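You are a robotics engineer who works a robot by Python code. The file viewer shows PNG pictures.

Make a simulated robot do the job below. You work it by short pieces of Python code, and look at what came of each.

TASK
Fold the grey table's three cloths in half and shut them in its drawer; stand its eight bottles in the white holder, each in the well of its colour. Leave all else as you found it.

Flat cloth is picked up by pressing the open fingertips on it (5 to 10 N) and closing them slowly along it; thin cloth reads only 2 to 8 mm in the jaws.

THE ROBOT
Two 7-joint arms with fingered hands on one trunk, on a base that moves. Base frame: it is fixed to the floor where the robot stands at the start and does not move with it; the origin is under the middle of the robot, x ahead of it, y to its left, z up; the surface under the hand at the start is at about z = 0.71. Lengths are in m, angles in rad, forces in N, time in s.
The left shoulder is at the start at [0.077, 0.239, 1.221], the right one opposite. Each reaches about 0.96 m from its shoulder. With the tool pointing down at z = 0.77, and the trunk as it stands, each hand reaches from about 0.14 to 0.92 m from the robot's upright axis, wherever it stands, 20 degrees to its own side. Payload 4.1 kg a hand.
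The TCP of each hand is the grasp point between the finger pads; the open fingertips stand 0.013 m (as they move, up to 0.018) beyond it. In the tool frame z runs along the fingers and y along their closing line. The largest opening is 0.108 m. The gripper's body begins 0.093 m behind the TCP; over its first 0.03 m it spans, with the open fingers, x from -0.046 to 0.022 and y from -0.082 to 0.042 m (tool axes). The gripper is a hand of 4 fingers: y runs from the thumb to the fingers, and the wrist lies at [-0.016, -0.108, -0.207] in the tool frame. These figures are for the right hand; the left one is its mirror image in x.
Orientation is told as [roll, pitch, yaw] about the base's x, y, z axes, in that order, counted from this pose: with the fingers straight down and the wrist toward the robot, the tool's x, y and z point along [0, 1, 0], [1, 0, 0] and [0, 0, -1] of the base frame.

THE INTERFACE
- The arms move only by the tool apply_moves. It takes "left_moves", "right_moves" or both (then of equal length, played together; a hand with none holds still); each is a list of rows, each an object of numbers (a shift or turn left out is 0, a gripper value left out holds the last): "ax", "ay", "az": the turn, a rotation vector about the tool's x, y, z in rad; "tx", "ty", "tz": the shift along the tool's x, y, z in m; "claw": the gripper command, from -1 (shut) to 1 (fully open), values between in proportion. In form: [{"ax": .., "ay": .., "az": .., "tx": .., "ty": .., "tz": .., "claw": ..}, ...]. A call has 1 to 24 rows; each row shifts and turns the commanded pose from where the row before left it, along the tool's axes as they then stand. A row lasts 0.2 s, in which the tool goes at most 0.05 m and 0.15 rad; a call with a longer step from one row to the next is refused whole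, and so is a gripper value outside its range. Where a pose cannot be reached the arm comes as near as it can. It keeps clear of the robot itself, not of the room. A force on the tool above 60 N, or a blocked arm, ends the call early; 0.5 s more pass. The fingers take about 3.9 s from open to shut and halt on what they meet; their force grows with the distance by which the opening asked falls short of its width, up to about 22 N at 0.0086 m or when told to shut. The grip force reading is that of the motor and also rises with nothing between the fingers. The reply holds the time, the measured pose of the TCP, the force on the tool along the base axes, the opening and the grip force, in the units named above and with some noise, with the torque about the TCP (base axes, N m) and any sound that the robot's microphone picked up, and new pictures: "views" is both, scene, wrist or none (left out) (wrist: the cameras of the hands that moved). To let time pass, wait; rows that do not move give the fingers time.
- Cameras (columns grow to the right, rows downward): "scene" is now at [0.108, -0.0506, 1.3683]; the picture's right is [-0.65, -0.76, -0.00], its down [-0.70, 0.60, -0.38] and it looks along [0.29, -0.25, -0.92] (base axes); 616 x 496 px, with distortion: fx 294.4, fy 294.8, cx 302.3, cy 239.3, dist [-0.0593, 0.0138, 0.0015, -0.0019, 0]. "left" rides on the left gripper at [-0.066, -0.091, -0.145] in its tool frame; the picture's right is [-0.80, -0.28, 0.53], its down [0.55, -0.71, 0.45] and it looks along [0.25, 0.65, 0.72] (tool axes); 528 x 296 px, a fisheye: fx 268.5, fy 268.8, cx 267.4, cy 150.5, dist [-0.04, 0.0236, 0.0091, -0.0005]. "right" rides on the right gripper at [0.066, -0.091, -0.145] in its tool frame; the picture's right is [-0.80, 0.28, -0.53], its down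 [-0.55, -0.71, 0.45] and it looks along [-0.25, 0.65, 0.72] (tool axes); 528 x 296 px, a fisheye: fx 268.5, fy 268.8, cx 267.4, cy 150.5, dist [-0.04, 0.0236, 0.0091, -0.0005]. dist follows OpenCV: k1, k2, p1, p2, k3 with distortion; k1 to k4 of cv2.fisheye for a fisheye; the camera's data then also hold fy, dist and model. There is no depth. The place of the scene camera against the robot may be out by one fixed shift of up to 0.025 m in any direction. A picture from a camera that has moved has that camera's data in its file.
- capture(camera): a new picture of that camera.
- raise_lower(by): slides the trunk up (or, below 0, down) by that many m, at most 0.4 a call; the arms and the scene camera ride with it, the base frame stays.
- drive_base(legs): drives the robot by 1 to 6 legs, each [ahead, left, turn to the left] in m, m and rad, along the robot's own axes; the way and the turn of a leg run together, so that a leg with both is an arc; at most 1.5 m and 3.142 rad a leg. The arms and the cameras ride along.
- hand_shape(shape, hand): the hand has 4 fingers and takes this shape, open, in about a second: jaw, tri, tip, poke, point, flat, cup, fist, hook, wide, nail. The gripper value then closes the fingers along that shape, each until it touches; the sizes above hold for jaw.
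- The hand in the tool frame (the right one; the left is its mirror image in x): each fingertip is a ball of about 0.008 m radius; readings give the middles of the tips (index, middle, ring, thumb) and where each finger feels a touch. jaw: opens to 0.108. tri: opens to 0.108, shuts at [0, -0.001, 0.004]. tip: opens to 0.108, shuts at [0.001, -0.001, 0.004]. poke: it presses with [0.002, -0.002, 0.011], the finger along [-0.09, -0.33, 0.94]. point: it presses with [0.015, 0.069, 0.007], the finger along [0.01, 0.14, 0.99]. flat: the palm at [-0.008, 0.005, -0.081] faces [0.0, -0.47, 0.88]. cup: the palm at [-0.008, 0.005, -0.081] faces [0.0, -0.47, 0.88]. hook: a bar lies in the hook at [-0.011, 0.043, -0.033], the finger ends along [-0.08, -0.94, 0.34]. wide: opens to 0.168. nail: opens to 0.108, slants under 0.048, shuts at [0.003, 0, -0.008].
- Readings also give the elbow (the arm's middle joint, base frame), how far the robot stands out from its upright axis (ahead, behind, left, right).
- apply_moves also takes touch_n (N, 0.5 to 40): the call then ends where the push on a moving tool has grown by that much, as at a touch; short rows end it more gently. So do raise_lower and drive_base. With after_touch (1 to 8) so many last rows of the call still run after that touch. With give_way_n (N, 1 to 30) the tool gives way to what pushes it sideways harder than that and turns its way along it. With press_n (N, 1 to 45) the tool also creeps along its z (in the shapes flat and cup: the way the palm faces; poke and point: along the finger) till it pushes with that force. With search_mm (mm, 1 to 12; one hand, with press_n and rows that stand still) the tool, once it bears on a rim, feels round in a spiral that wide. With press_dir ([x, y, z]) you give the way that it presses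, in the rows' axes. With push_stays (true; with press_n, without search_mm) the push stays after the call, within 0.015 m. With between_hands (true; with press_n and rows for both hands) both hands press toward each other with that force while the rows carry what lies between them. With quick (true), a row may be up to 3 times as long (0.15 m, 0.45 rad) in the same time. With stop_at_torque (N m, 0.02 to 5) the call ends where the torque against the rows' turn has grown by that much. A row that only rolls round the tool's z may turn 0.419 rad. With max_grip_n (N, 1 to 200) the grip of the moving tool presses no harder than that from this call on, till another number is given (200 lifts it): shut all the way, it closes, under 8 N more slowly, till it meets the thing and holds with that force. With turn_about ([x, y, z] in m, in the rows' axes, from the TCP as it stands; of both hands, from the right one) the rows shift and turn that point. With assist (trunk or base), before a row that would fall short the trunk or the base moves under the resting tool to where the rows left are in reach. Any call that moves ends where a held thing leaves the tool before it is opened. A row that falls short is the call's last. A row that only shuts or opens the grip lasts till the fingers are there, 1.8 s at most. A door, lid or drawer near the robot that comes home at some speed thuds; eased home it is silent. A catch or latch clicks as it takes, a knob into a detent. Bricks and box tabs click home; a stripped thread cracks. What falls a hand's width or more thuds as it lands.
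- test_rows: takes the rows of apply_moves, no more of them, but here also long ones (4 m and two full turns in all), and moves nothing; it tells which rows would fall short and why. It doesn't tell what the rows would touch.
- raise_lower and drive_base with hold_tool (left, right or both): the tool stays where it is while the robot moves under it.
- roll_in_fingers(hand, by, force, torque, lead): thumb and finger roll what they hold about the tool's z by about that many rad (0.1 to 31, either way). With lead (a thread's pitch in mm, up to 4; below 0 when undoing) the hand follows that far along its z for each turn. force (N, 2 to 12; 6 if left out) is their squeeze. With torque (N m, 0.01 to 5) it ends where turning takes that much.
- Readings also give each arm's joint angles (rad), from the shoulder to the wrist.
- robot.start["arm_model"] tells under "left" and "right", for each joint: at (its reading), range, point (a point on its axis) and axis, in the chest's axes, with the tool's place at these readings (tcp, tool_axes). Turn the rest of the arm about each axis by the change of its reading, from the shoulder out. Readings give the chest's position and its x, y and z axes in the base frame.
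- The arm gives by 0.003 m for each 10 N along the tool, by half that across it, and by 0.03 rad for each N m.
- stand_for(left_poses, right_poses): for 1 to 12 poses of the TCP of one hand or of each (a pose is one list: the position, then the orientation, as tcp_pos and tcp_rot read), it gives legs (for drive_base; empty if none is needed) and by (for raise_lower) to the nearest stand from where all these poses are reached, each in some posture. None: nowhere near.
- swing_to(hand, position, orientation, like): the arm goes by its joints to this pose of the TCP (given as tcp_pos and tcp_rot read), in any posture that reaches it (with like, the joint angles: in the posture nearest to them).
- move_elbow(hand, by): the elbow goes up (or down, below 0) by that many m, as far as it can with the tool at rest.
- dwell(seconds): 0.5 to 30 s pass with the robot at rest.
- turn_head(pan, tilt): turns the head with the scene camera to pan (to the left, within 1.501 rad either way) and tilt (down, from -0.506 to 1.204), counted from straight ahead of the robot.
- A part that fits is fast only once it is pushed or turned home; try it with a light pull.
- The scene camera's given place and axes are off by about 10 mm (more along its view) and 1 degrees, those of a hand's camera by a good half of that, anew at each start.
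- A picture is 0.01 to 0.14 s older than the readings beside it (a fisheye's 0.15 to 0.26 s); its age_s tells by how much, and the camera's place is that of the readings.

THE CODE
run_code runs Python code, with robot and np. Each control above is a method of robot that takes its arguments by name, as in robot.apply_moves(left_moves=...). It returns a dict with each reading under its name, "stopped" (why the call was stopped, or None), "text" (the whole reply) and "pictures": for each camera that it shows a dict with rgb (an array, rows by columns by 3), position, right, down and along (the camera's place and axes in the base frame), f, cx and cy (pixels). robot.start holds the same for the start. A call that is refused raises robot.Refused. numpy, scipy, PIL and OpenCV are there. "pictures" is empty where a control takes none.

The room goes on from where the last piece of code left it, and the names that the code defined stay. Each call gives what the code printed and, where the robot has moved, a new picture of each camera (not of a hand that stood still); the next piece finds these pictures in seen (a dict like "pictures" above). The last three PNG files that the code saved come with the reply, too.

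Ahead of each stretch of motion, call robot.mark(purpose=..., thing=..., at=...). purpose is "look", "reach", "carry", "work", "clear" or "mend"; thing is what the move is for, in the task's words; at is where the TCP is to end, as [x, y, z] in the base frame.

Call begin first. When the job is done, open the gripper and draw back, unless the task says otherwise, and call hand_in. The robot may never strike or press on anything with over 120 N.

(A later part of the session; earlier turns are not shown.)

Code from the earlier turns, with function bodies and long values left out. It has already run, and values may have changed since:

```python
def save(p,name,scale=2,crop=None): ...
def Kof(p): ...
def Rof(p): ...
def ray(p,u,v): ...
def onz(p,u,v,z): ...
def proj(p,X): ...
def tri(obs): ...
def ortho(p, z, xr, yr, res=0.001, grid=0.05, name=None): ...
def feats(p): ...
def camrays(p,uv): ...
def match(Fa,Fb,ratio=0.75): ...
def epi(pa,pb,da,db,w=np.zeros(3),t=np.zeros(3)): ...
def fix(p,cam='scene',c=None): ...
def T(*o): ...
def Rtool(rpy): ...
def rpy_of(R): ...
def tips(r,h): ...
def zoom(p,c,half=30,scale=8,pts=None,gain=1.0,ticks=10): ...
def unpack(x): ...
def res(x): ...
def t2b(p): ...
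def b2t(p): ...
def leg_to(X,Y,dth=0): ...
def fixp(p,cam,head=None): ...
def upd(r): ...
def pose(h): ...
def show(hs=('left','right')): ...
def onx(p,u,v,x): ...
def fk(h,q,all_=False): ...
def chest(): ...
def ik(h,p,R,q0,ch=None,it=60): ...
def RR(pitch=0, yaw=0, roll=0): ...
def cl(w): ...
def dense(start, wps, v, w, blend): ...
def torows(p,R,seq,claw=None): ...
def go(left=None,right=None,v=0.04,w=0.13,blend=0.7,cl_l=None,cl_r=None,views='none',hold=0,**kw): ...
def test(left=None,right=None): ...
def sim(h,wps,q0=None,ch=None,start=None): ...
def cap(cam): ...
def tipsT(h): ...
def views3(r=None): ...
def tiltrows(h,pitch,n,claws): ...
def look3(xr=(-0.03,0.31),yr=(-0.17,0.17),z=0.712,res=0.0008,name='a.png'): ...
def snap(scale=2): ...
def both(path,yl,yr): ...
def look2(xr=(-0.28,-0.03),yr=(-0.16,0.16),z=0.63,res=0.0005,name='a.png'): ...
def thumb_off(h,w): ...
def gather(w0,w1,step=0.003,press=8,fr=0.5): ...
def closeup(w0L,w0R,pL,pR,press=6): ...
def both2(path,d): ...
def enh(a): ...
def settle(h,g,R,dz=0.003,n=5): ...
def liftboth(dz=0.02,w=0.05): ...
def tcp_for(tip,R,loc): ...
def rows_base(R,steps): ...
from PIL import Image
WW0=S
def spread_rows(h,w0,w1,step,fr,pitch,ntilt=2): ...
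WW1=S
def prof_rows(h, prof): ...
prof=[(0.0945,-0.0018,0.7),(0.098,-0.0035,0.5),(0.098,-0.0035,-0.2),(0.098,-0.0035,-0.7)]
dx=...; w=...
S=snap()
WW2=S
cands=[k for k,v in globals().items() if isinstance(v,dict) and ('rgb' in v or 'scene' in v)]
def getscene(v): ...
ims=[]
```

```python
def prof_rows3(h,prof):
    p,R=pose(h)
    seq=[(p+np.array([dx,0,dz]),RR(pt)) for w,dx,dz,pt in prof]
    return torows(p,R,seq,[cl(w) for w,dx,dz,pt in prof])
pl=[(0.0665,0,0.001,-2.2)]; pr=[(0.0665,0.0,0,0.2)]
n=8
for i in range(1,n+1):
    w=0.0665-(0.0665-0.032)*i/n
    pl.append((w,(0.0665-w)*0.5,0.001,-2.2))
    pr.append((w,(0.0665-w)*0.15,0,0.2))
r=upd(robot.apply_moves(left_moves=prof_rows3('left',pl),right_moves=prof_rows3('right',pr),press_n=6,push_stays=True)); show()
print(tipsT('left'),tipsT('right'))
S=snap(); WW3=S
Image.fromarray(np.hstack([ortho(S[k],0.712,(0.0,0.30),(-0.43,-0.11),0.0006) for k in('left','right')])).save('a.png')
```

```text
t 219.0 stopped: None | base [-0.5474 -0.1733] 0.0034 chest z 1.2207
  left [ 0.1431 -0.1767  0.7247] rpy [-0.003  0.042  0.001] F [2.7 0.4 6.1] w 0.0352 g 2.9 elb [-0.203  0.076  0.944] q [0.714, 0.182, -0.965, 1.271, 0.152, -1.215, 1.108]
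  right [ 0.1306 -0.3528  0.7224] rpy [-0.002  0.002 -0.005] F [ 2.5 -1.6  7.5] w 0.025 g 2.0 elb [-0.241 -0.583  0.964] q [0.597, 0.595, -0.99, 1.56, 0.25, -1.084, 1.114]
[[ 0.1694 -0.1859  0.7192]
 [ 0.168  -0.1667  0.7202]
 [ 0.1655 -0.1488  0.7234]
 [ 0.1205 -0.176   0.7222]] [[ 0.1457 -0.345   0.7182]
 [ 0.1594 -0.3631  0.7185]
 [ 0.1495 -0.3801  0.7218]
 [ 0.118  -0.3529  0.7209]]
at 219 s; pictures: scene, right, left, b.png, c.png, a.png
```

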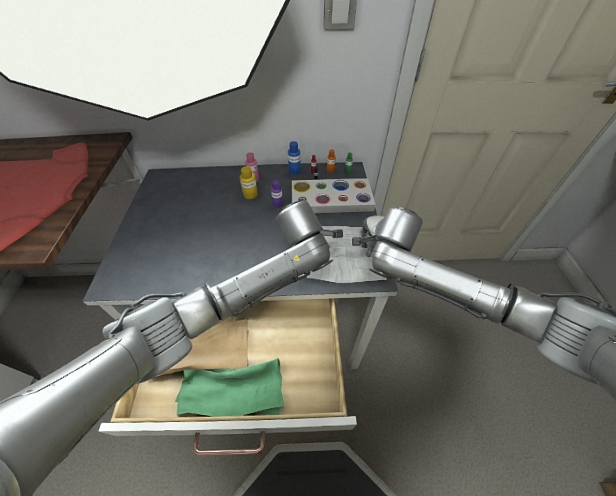

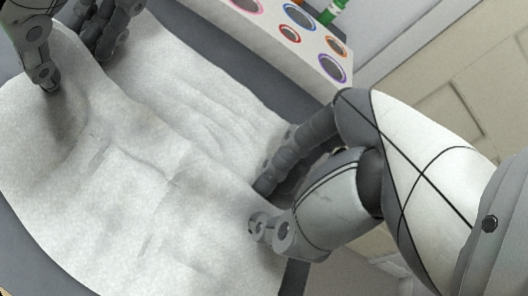

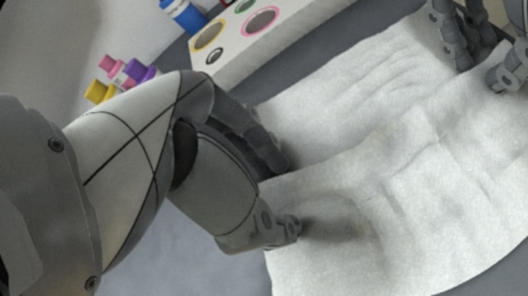

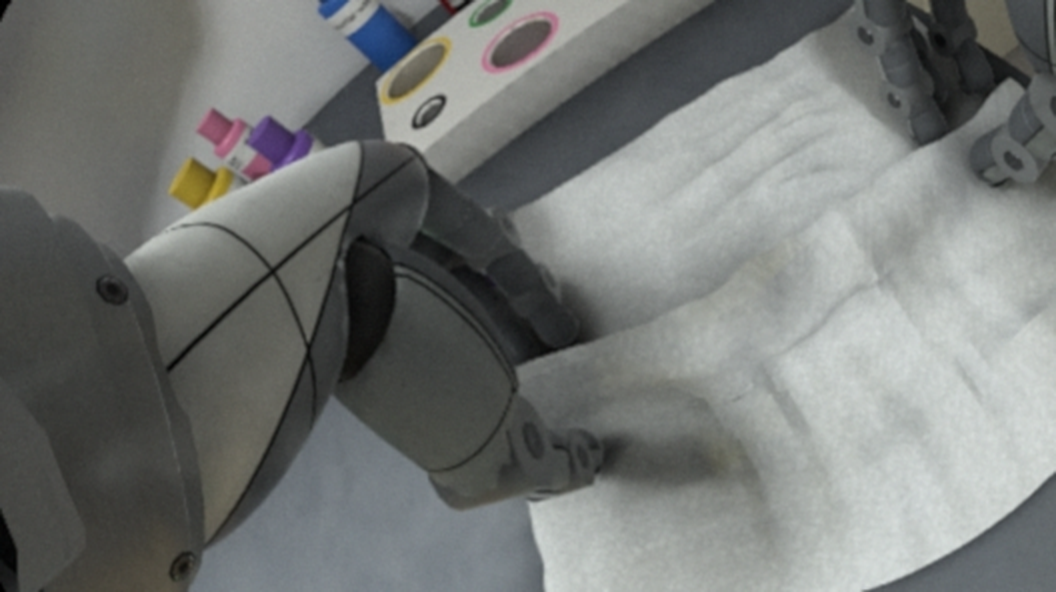

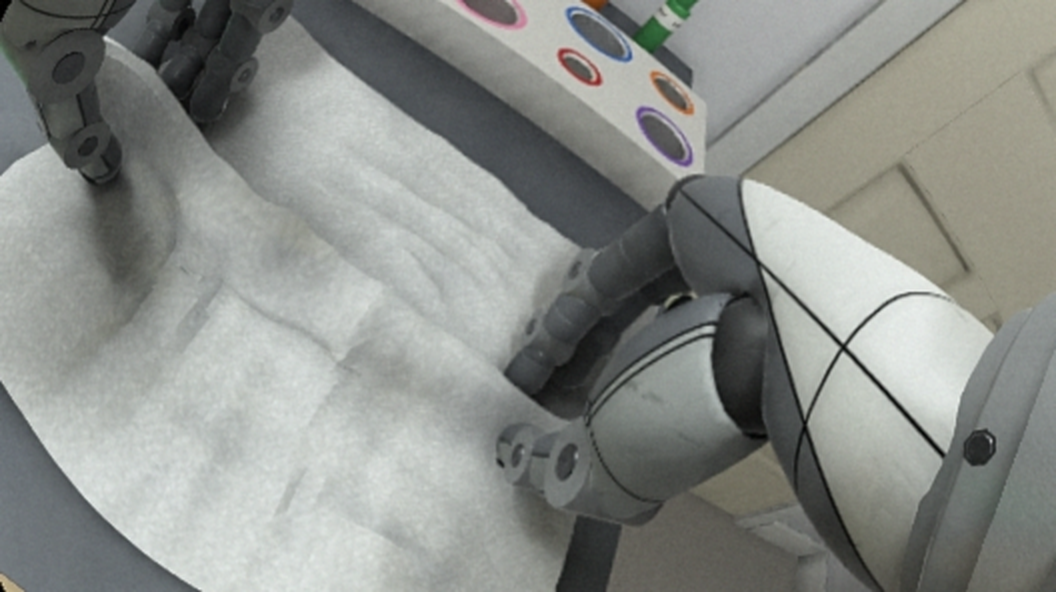

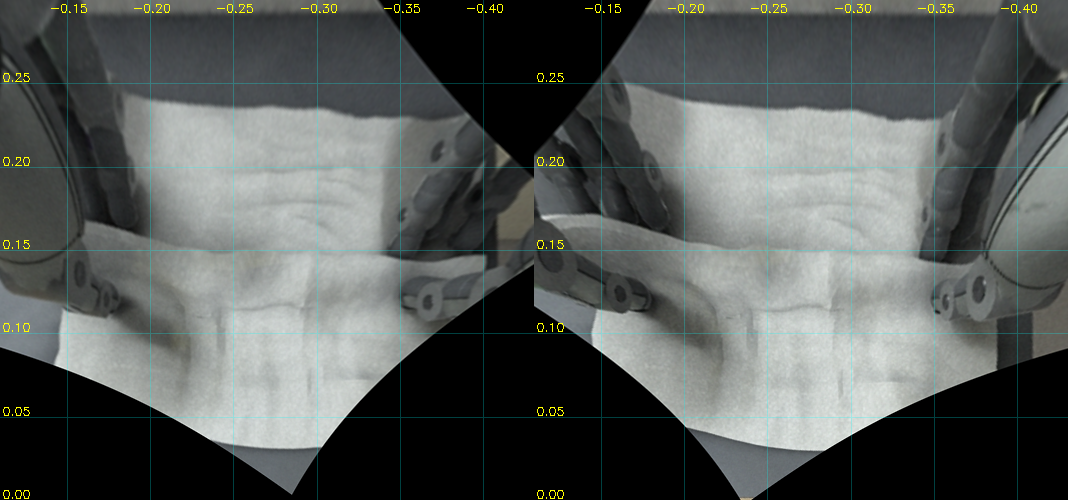

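```python
r=closeup(0.032,0.030,-0.5,0.0,press=6)
print(tipsT('left'),tipsT('right')); print([l for l in r['text'].split('\n') if 'touch' in l or 'feel' in l])
S=snap(); WW4=S
Image.fromarray(np.hstack([ortho(S[k],0.712,(0.0,0.30),(-0.43,-0.11),0.0006) for k in('left','right')])).save('a.png')
```

```text
t 221.8 stopped: None | base [-0.5474 -0.1733] 0.0034 chest z 1.2207
  left [ 0.1427 -0.1771  0.7229] rpy [ 0.     0.009 -0.005] F [2.9 1.6 4.9] w 0.0089 g 21.8 elb [-0.207  0.078  0.94 ] q [0.7, 0.183, -0.974, 1.278, 0.11, -1.196, 1.126]
  right [ 0.1299 -0.3539  0.722 ] rpy [ 0.     0.003 -0.006] F [ 0.5 -2.4  5.7] w 0.011 g 22.2 elb [-0.242 -0.583  0.964] q [0.595, 0.597, -0.986, 1.56, 0.253, -1.082, 1.112]
[[ 0.1541 -0.1855  0.7199]
 [ 0.1548 -0.1672  0.7192]
 [ 0.1534 -0.1501  0.723 ]
 [ 0.1395 -0.1789  0.7217]] [[ 0.1386 -0.346   0.7192]
 [ 0.1436 -0.3638  0.7215]
 [ 0.1415 -0.381   0.7208]
 [ 0.1268 -0.3521  0.7216]]
[]
at 222 s; pictures: scene, right, left, b.png, c.png, a.png
```

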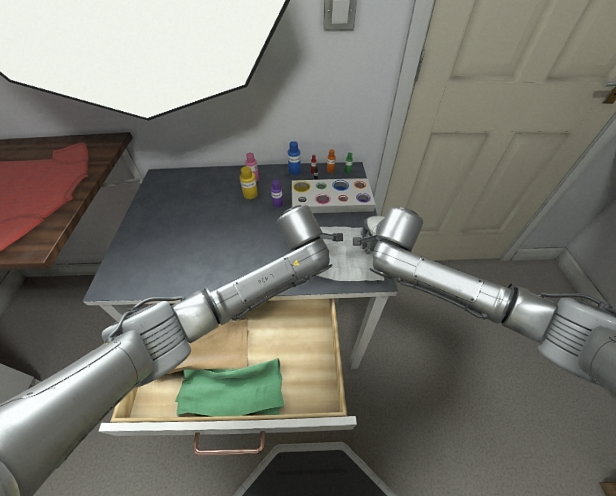

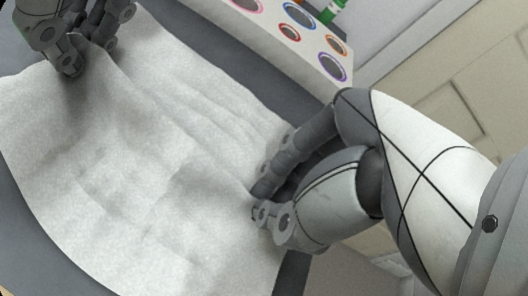

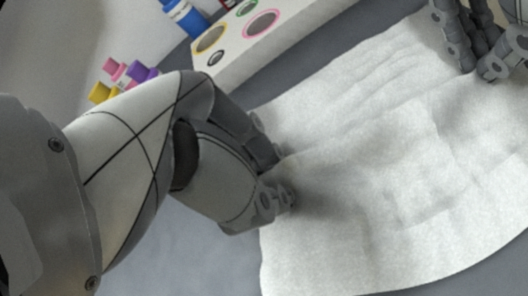

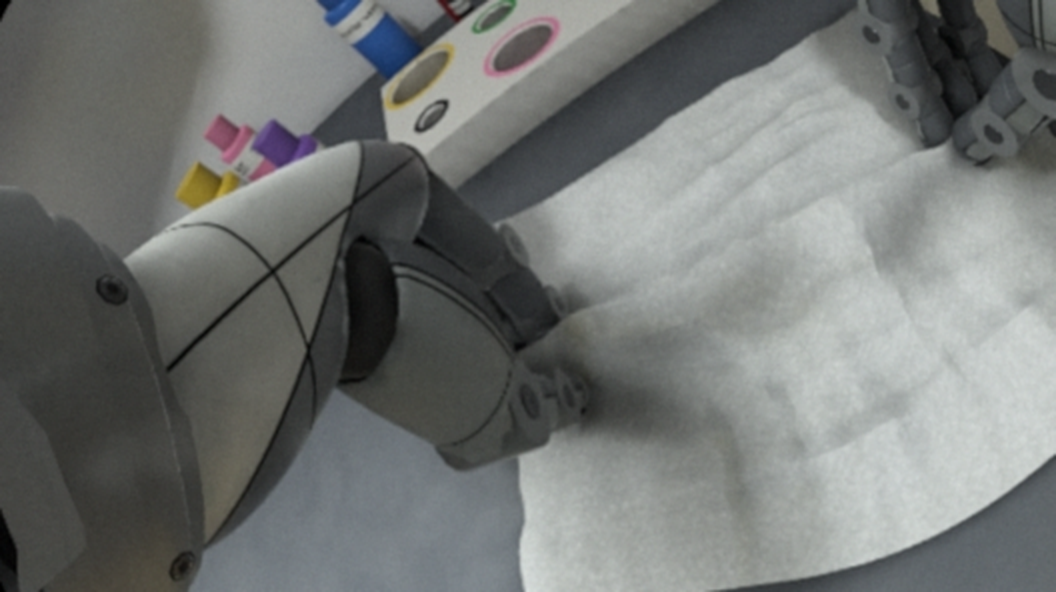

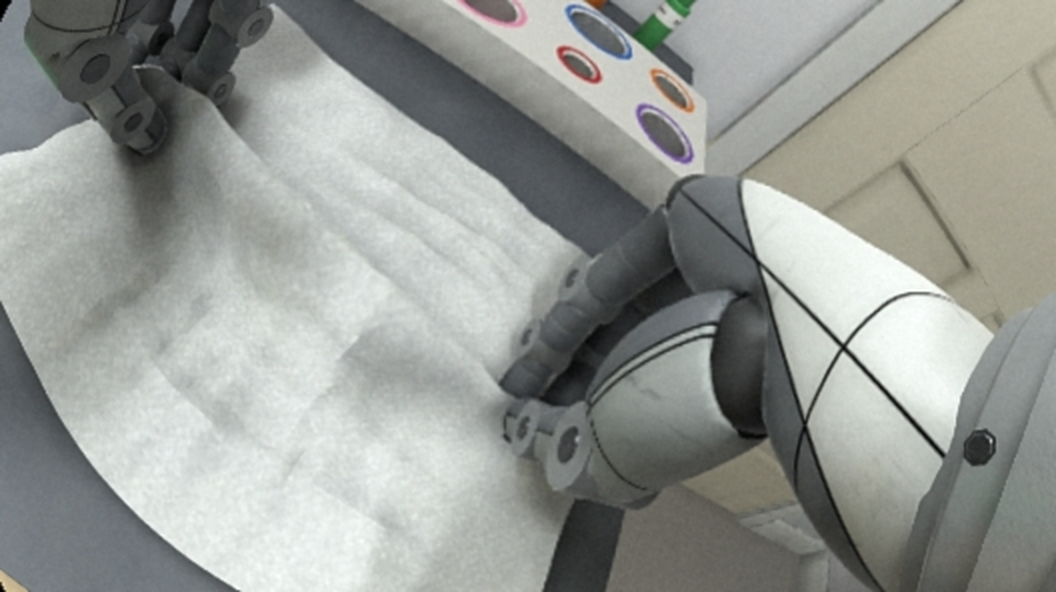

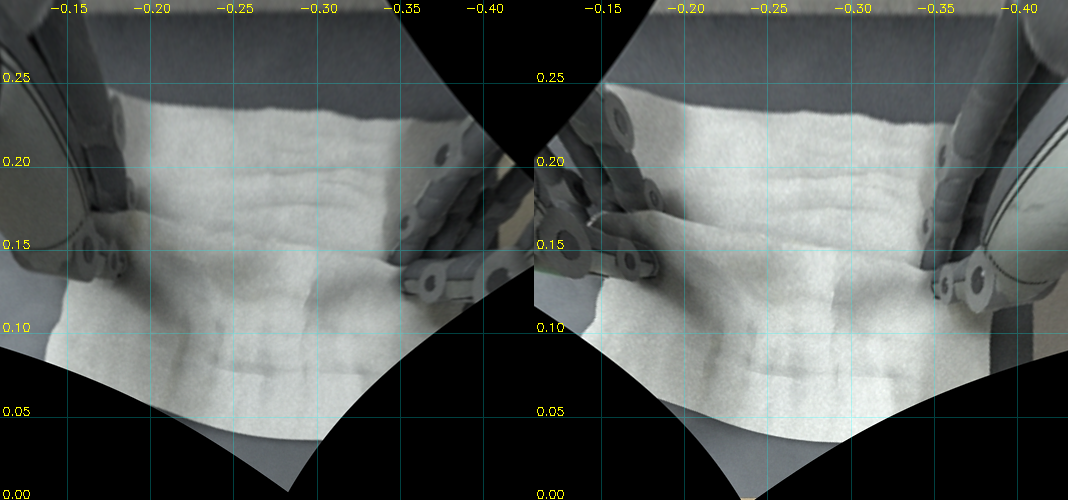

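```python
pL,_=pose('left'); pR,_=pose('right'); d=0.0895; yc0=(pL[1]+pR[1])/2; ycD=-0.097
P=both2([(0.137,yc0,0.765,8),(0.135,yc0+0.035,0.835,22),(0.135,ycD,0.832,25)],d)
P['left'][0]=(np.array([0.141,pL[1],0.765]),RR(8)); P['right'][0]=(np.array([0.132,pR[1],0.765]),RR(8))
test(**P)
robot.mark(purpose='carry',thing='white cloth',at=list(t2b(np.array([-0.112,ycD-d,0.653]))))
r=go(**P,v=[0.012,0.018,0.022],w=0.08); show()
S=snap(); WW5=S
```

```text
every row is in reach
left fingertips at the last pose, as now bent (base frame): [[0.349, -0.253, 0.832], [0.354, -0.236, 0.832], [0.356, -0.219, 0.834], [0.337, -0.243, 0.827]]
right fingertips at the last pose, as now bent (base frame): [[0.298, -0.407, 0.83], [0.296, -0.425, 0.834], [0.289, -0.441, 0.833], [0.284, -0.409, 0.828]]
STOPPED stopped in row 13 (right hand): the held thing left the tool; the commanded pose is now the measured one
t 224.8 stopped: stopped in row 13 (right hand): the held thing left the tool; the commanded pose is now the measured one | base [-0.5474 -0.1733] 0.0034 chest z 1.2211
  left [ 0.1349 -0.0703  0.8308] rpy [ 0.002 -0.403 -0.001] F [-0.4 -0.2 -0.6] w 0.0065 g 22.5 elb [-0.26   0.202  0.932] q [0.525, 0.485, -0.941, 1.749, -0.264, -1.166, 1.243]
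  right [ 0.1338 -0.2486  0.8311] rpy [ 0.002 -0.405 -0.001] F [ 0.8 -1.1 -0.2] w 0.0 g 21.9 elb [-0.245 -0.537  0.936] q [0.571, 0.457, -1.0, 1.724, -0.272, -1.203, 1.299]
  > stopped in row 13 (right hand): the held thing left the tool; the commanded pose is now the measured one
at 225 s; pictures: scene, right, left, b.png, c.png
```

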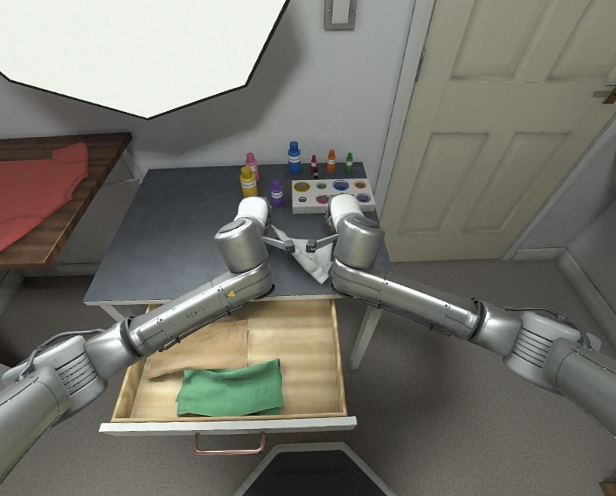

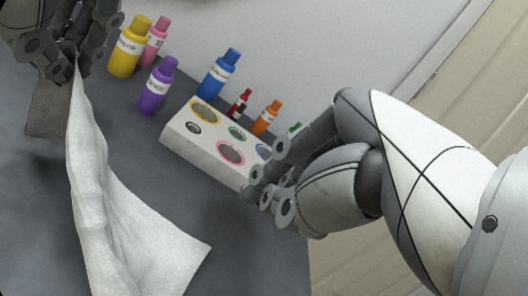

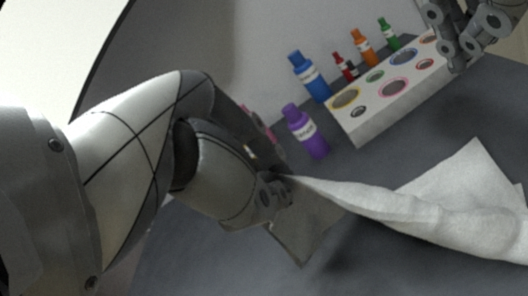

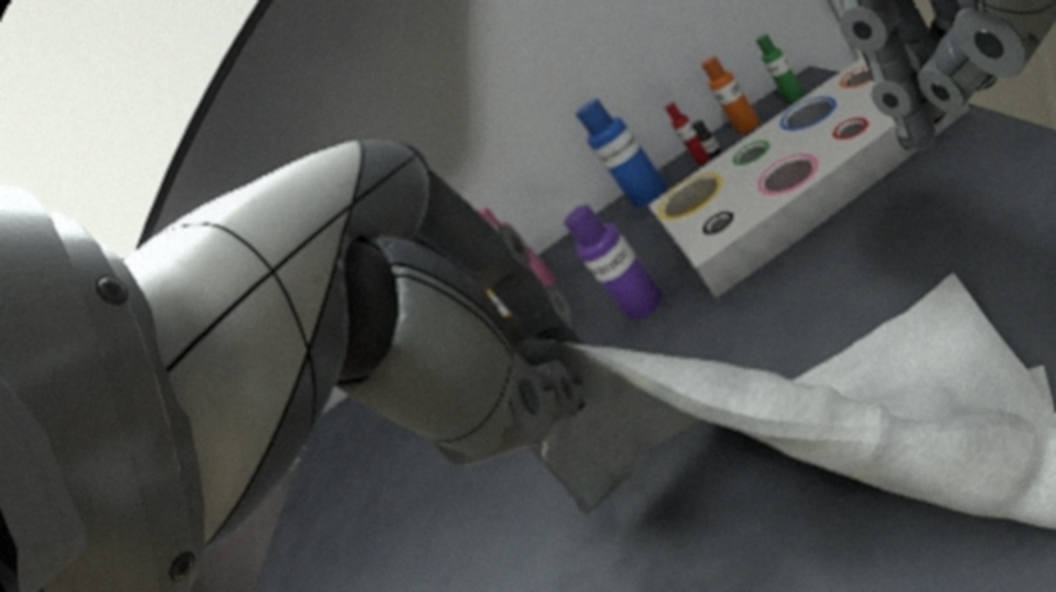

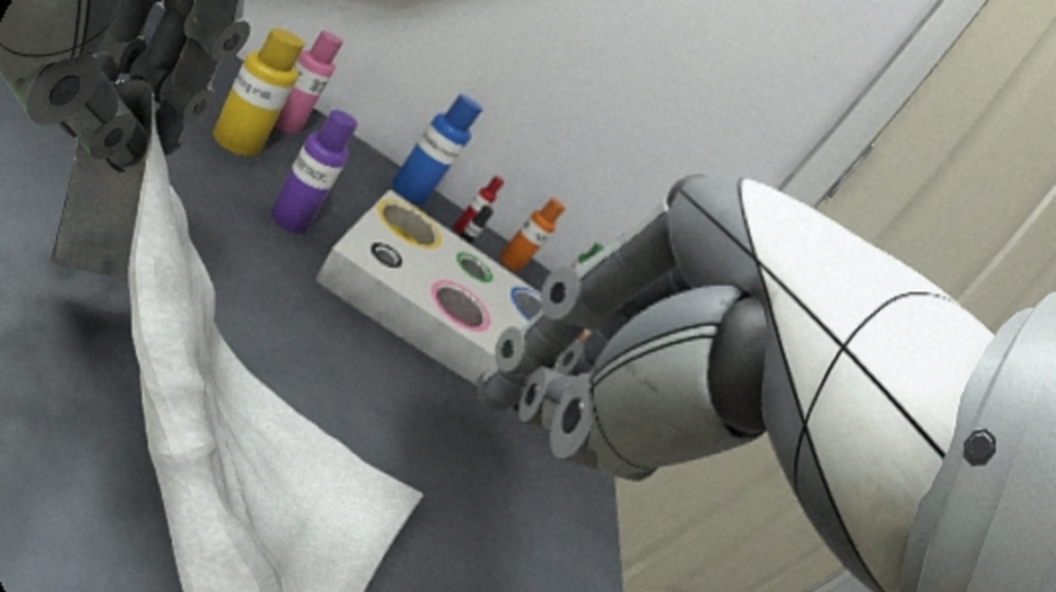

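```python
print('top R corner',tri([(S['left'],953/2,275/2),(S['right'],422/2,494/2)]))
print('hanging L corner',tri([(S['left'],590/2,512/2),(S['right'],53/2,258/2)]))
print('2nd R corner',onz(S['left'],1043/2,367/2,0.712))
Image.fromarray(np.hstack([ortho(S[k],0.714,(-0.02,0.28),(-0.40,0.0),0.0008) for k in('left','scene','right')])).save('a.png')
save(S['scene'],'b.png',5,crop=(230,190,390,310))
```

```text
top R corner (array([ 0.1749, -0.2577,  0.7169]), [array([ 0., -0.]), array([0., 0.])])
hanging L corner (array([ 0.1418, -0.0388,  0.749 ]), [array([3. , 3.2]), array([ 1.7, -4.2])])
2nd R corner [ 0.0997 -0.2521  0.712 ]
at 225 s; pictures: a.png, b.png
```

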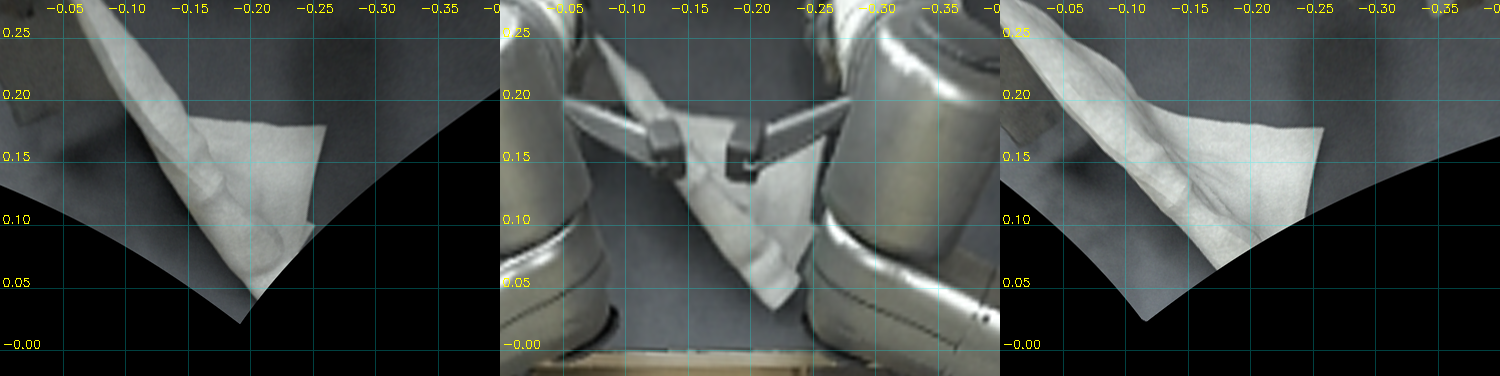

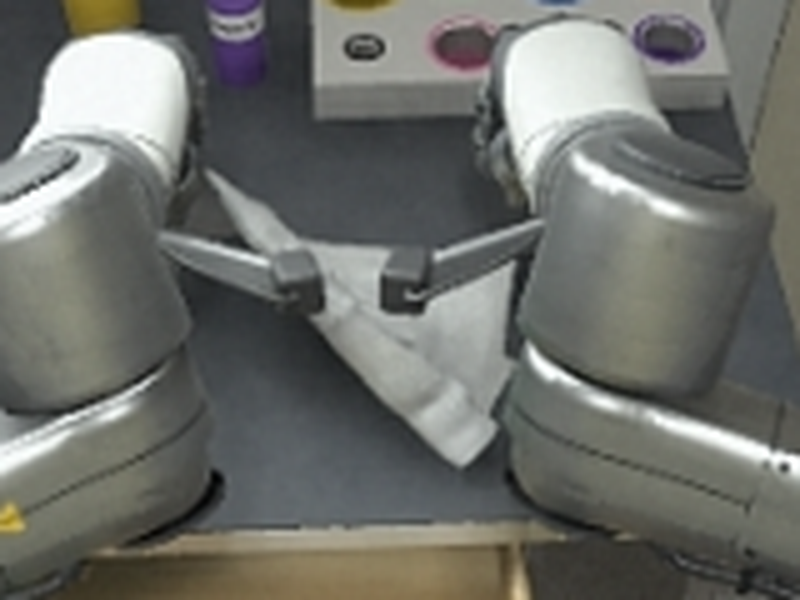

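```python
Image.fromarray(enh(zoom(S['left'],(400,200),(128,75),5))).save('a.png')
Image.fromarray(enh(zoom(S['right'],(120,170),(110,126),4))).save('b.png')
Image.fromarray(enh(zoom(S['scene'],(302,255),(40,35),12))).save('c.png')
print(tri([(S['left'],878/2,410/2),(S['right'],208/2,452/2)]))
print(tipsT('left'))
```

```text
(array([ 0.087 , -0.1621,  0.7842]), [array([1.6, 1.9]), array([ 0.9, -2.3])])
[[ 0.1488 -0.0781  0.8329]
 [ 0.145  -0.0598  0.8327]
 [ 0.1427 -0.0438  0.8346]
 [ 0.1335 -0.0725  0.8299]]
at 225 s; pictures: a.png, b.png, c.png
```

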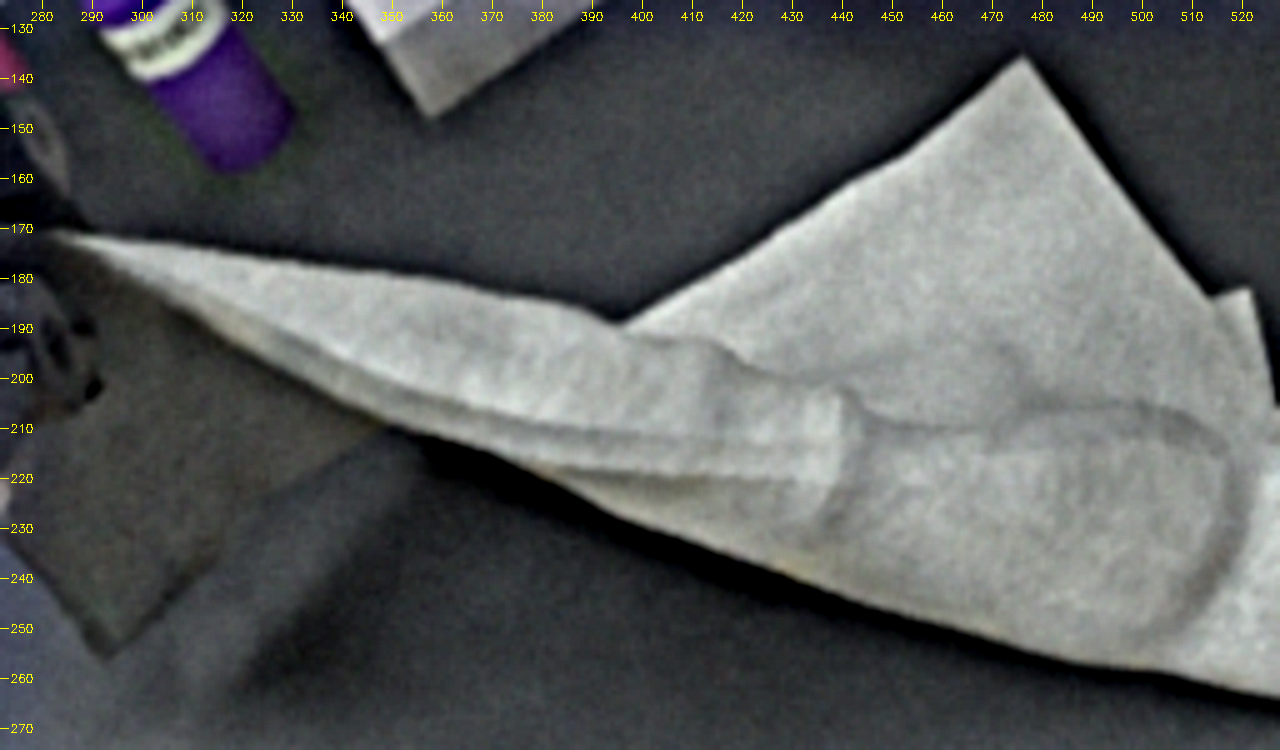

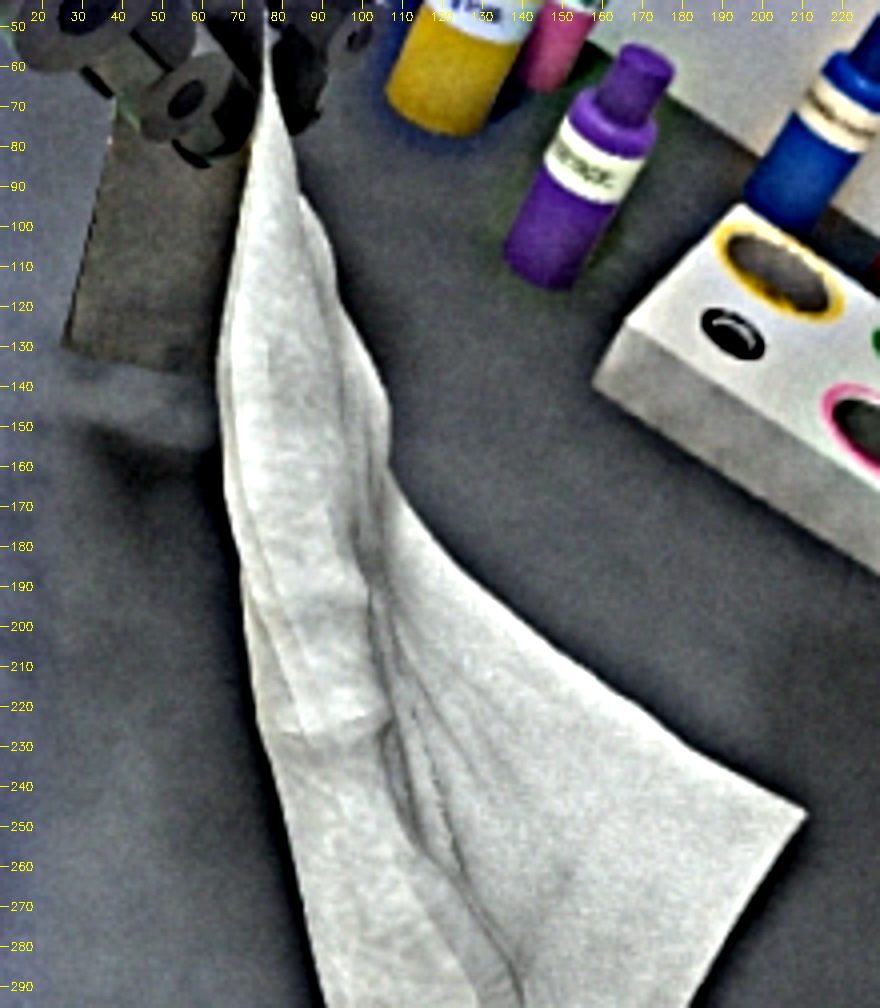

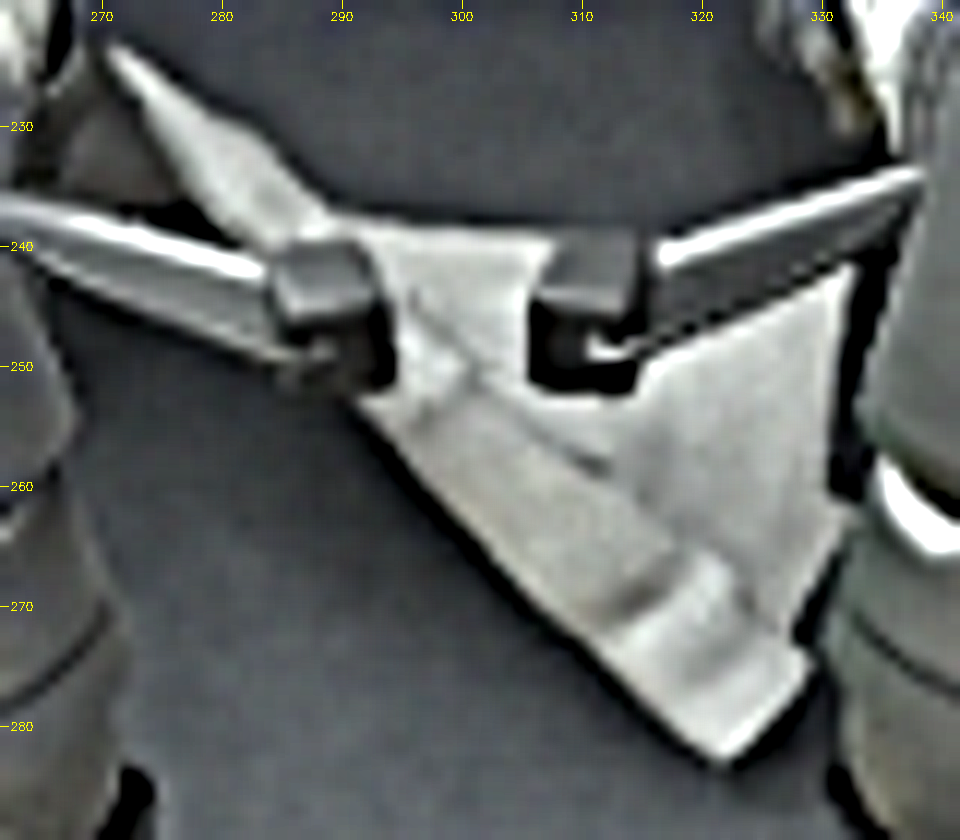

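```python
print(tri([(S['left'],519,225),(S['scene'],317,267)]))
print([np.round(onz(S['scene'],u,v,z),3) for u,v,z in((322,283,0.714),(329,274,0.745),(321,266,0.755),(313,271,0.73))])
pL,RL=pose('left')
hR=np.array([0.056,-0.216,0.795])
P=dict(left=[(pL,RR(24,-14)),(pL,RR(24,-25))],right=[(np.array([0.10,-0.245,0.82]),RR(14,-3)),(hR,RR(3,-12))])
test(**P)
robot.mark(purpose='mend',thing='white cloth',at=list(t2b(np.array([0.056,-0.212,0.737]))))
r=go(**P,v=0.015,w=0.07,cl_r=cl(0.075),hold=2); show()
S=snap(); WW6=S
```

```text
(array([ 0.0565, -0.2062,  0.7518]), [array([ 0.1, -1.3]), array([-0.2,  0.3])])
[array([ 0.032, -0.219,  0.714]), array([ 0.039, -0.237,  0.745]), array([ 0.058, -0.217,  0.755]), array([ 0.06 , -0.197,  0.73 ])]
every row is in reach
left fingertips at the last pose, as now bent (base frame): [[0.325, -0.319, 0.833], [0.334, -0.302, 0.832], [0.343, -0.287, 0.834], [0.319, -0.305, 0.83]]
right fingertips at the last pose, as now bent (base frame): [[0.212, -0.413, 0.79], [0.203, -0.43, 0.791], [0.193, -0.445, 0.794], [0.193, -0.413, 0.791]]
t 229.9 stopped: None | base [-0.5474 -0.1733] 0.0034 chest z 1.2204
  left [ 0.135  -0.0719  0.8307] rpy [ 0.002 -0.415 -0.438] F [ 0.3  0.4 -1.7] w 0.0036 g 22.2 elb [-0.255  0.27   0.978] q [0.576, 0.698, -1.007, 1.775, -0.005, -0.705, 1.038]
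  right [ 0.0561 -0.2178  0.7953] rpy [-0.002 -0.051 -0.211] F [0.  0.  0.1] w 0.0763 g 0.1 elb [-0.251 -0.479  0.913] q [0.552, 0.295, -0.965, 1.777, -0.058, -1.625, 1.302]
at 230 s; pictures: scene, right, left, b.png, c.png
```

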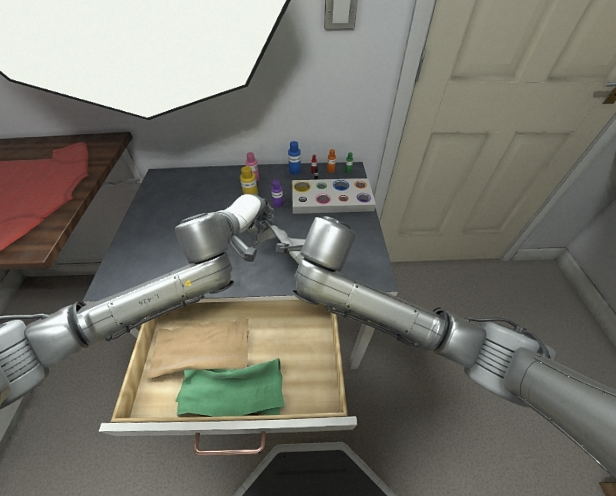

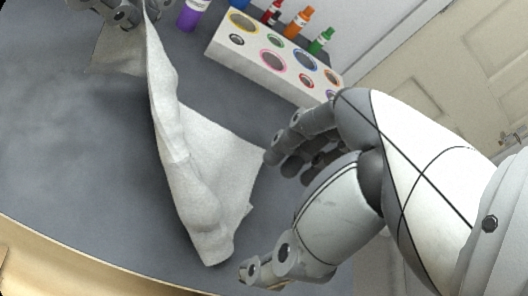

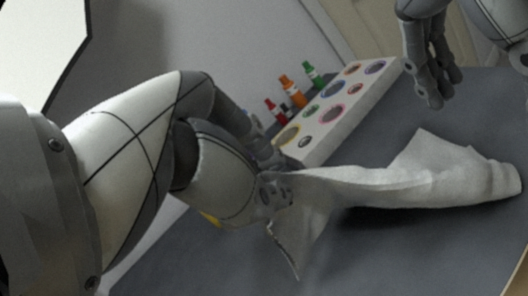

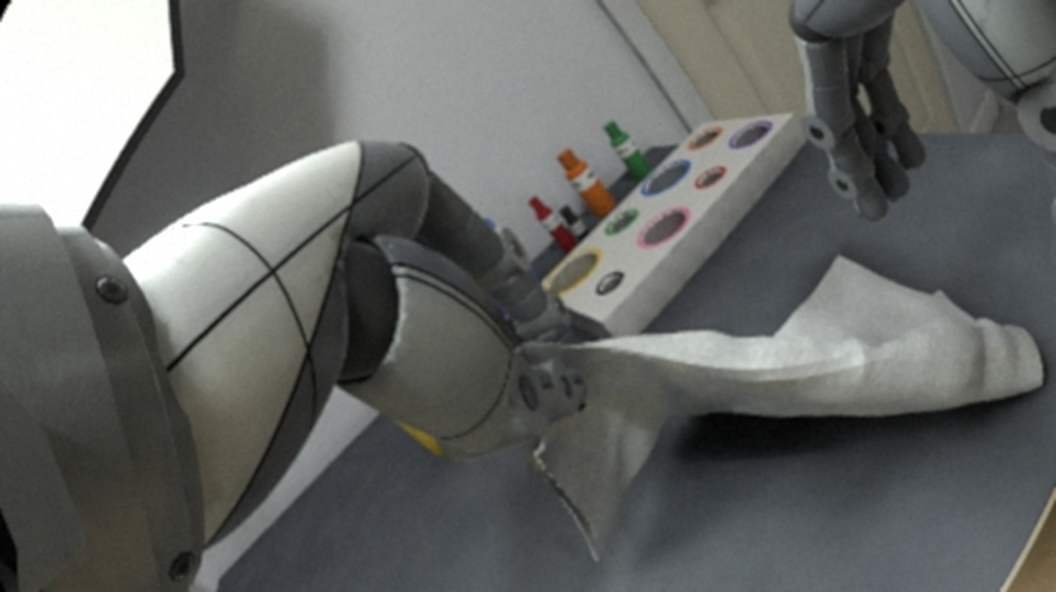

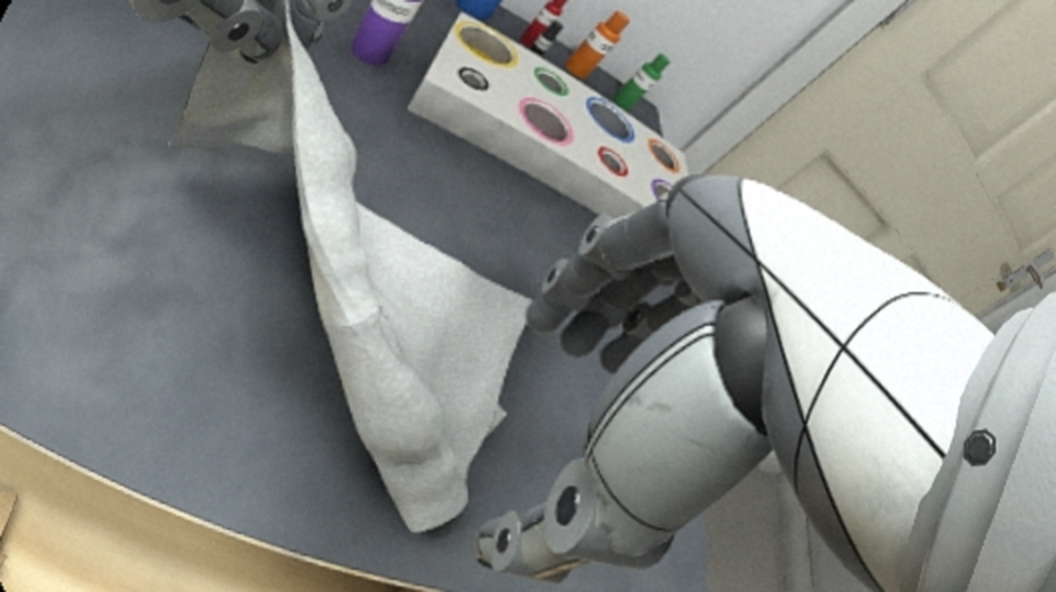

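```python
Image.fromarray(enh(zoom(S['left'],(470,170),(58,50),10))).save('a.png')
Image.fromarray(enh(zoom(S['right'],(215,205),(60,70),7))).save('b.png')
for n,(l,r_) in dict(outer=((1043,378),(413,532)),apex=((1022,326),(467,505)),bot=((941,290),(507,415)),notch=((860,345),(378,315))).items():
    print(n,tri([(S['left'],l[0]/2,l[1]/2),(S['right'],r_[0]/2,r_[1]/2)]))
```

```text
outer (array([ 0.0223, -0.2079,  0.7228]), [array([1.2, 0.5]), array([ 0.3, -1.4])])
apex (array([ 0.041 , -0.2306,  0.724 ]), [array([1.3, 0.6]), array([ 0.3, -1.5])])
bot (array([ 0.1   , -0.2531,  0.7093]), [array([0.8, 0.4]), array([ 0.3, -0.9])])
notch (array([ 0.082 , -0.16  ,  0.7766]), [array([0.2, 0.1]), array([ 0.1, -0.3])])
at 230 s; pictures: a.png, b.png
```

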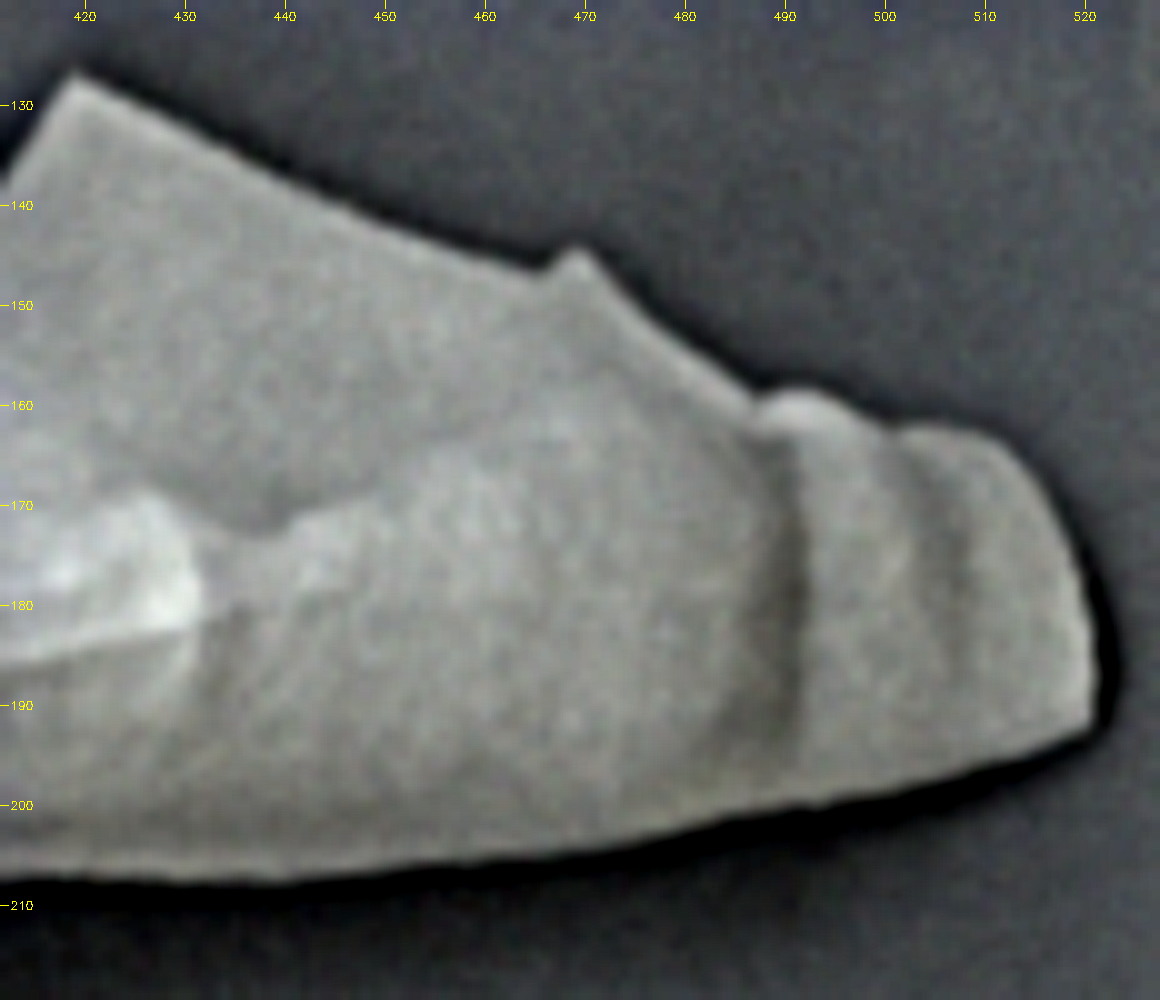

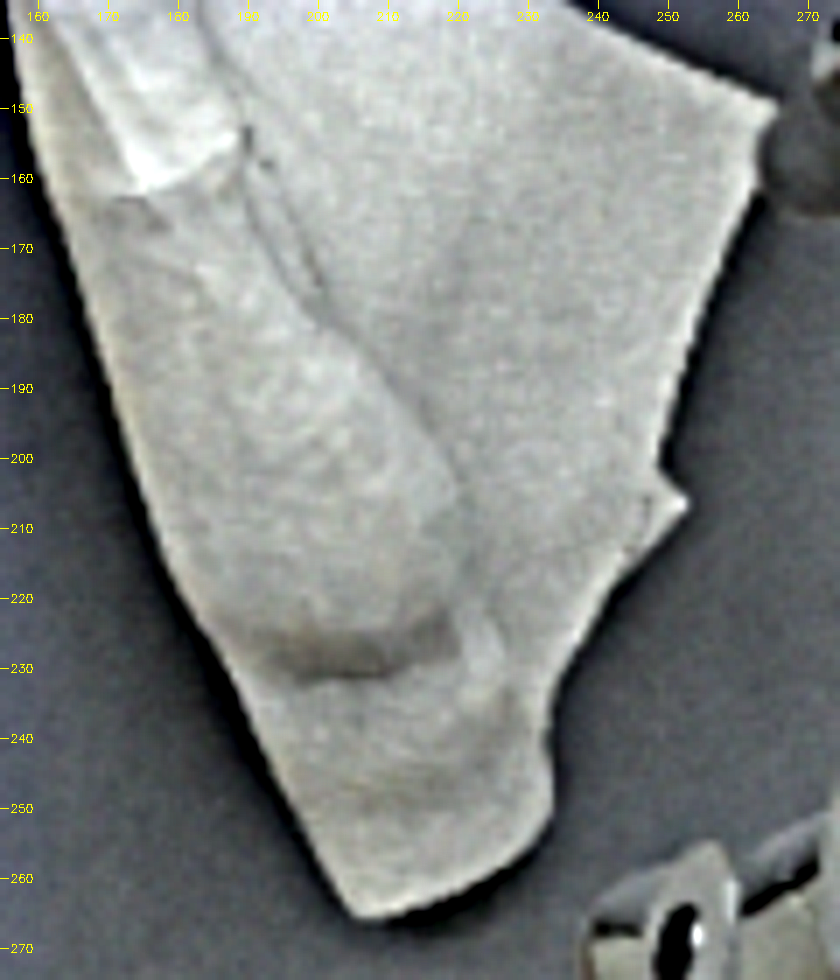

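```python
gR=np.array([0.060,-0.2035,0.7335])
r=go(right=[(np.array([0.058,-0.209,0.765]),RR(2,-18)),(gR,RR(1,-22))],v=0.014,w=0.06,touch_n=8); show(); print(tipsT('right'))
S=snap(); WW7=S
```

```text
t 233.2 stopped: None | base [-0.5474 -0.1733] 0.0034 chest z 1.2213
  left [ 0.135  -0.0721  0.8308] rpy [-0.    -0.415 -0.438] F [ 0.3  0.5 -1.9] w 0.0036 g 22.0 elb [-0.255  0.269  0.978] q [0.574, 0.696, -1.007, 1.773, -0.007, -0.705, 1.038]
  right [ 0.0606 -0.2034  0.7324] rpy [-0.002 -0.016 -0.385] F [-0.9 -0.2  1.4] w 0.0763 g 0.2 elb [-0.26  -0.44   0.902] q [0.532, 0.188, -0.983, 1.539, -0.12, -1.581, 1.461]
[[ 0.105  -0.2115  0.7296]
 [ 0.0996 -0.2288  0.7297]
 [ 0.0921 -0.2457  0.733 ]
 [ 0.0165 -0.1906  0.7287]]
at 233 s; pictures: scene, right, b.png, c.png
```

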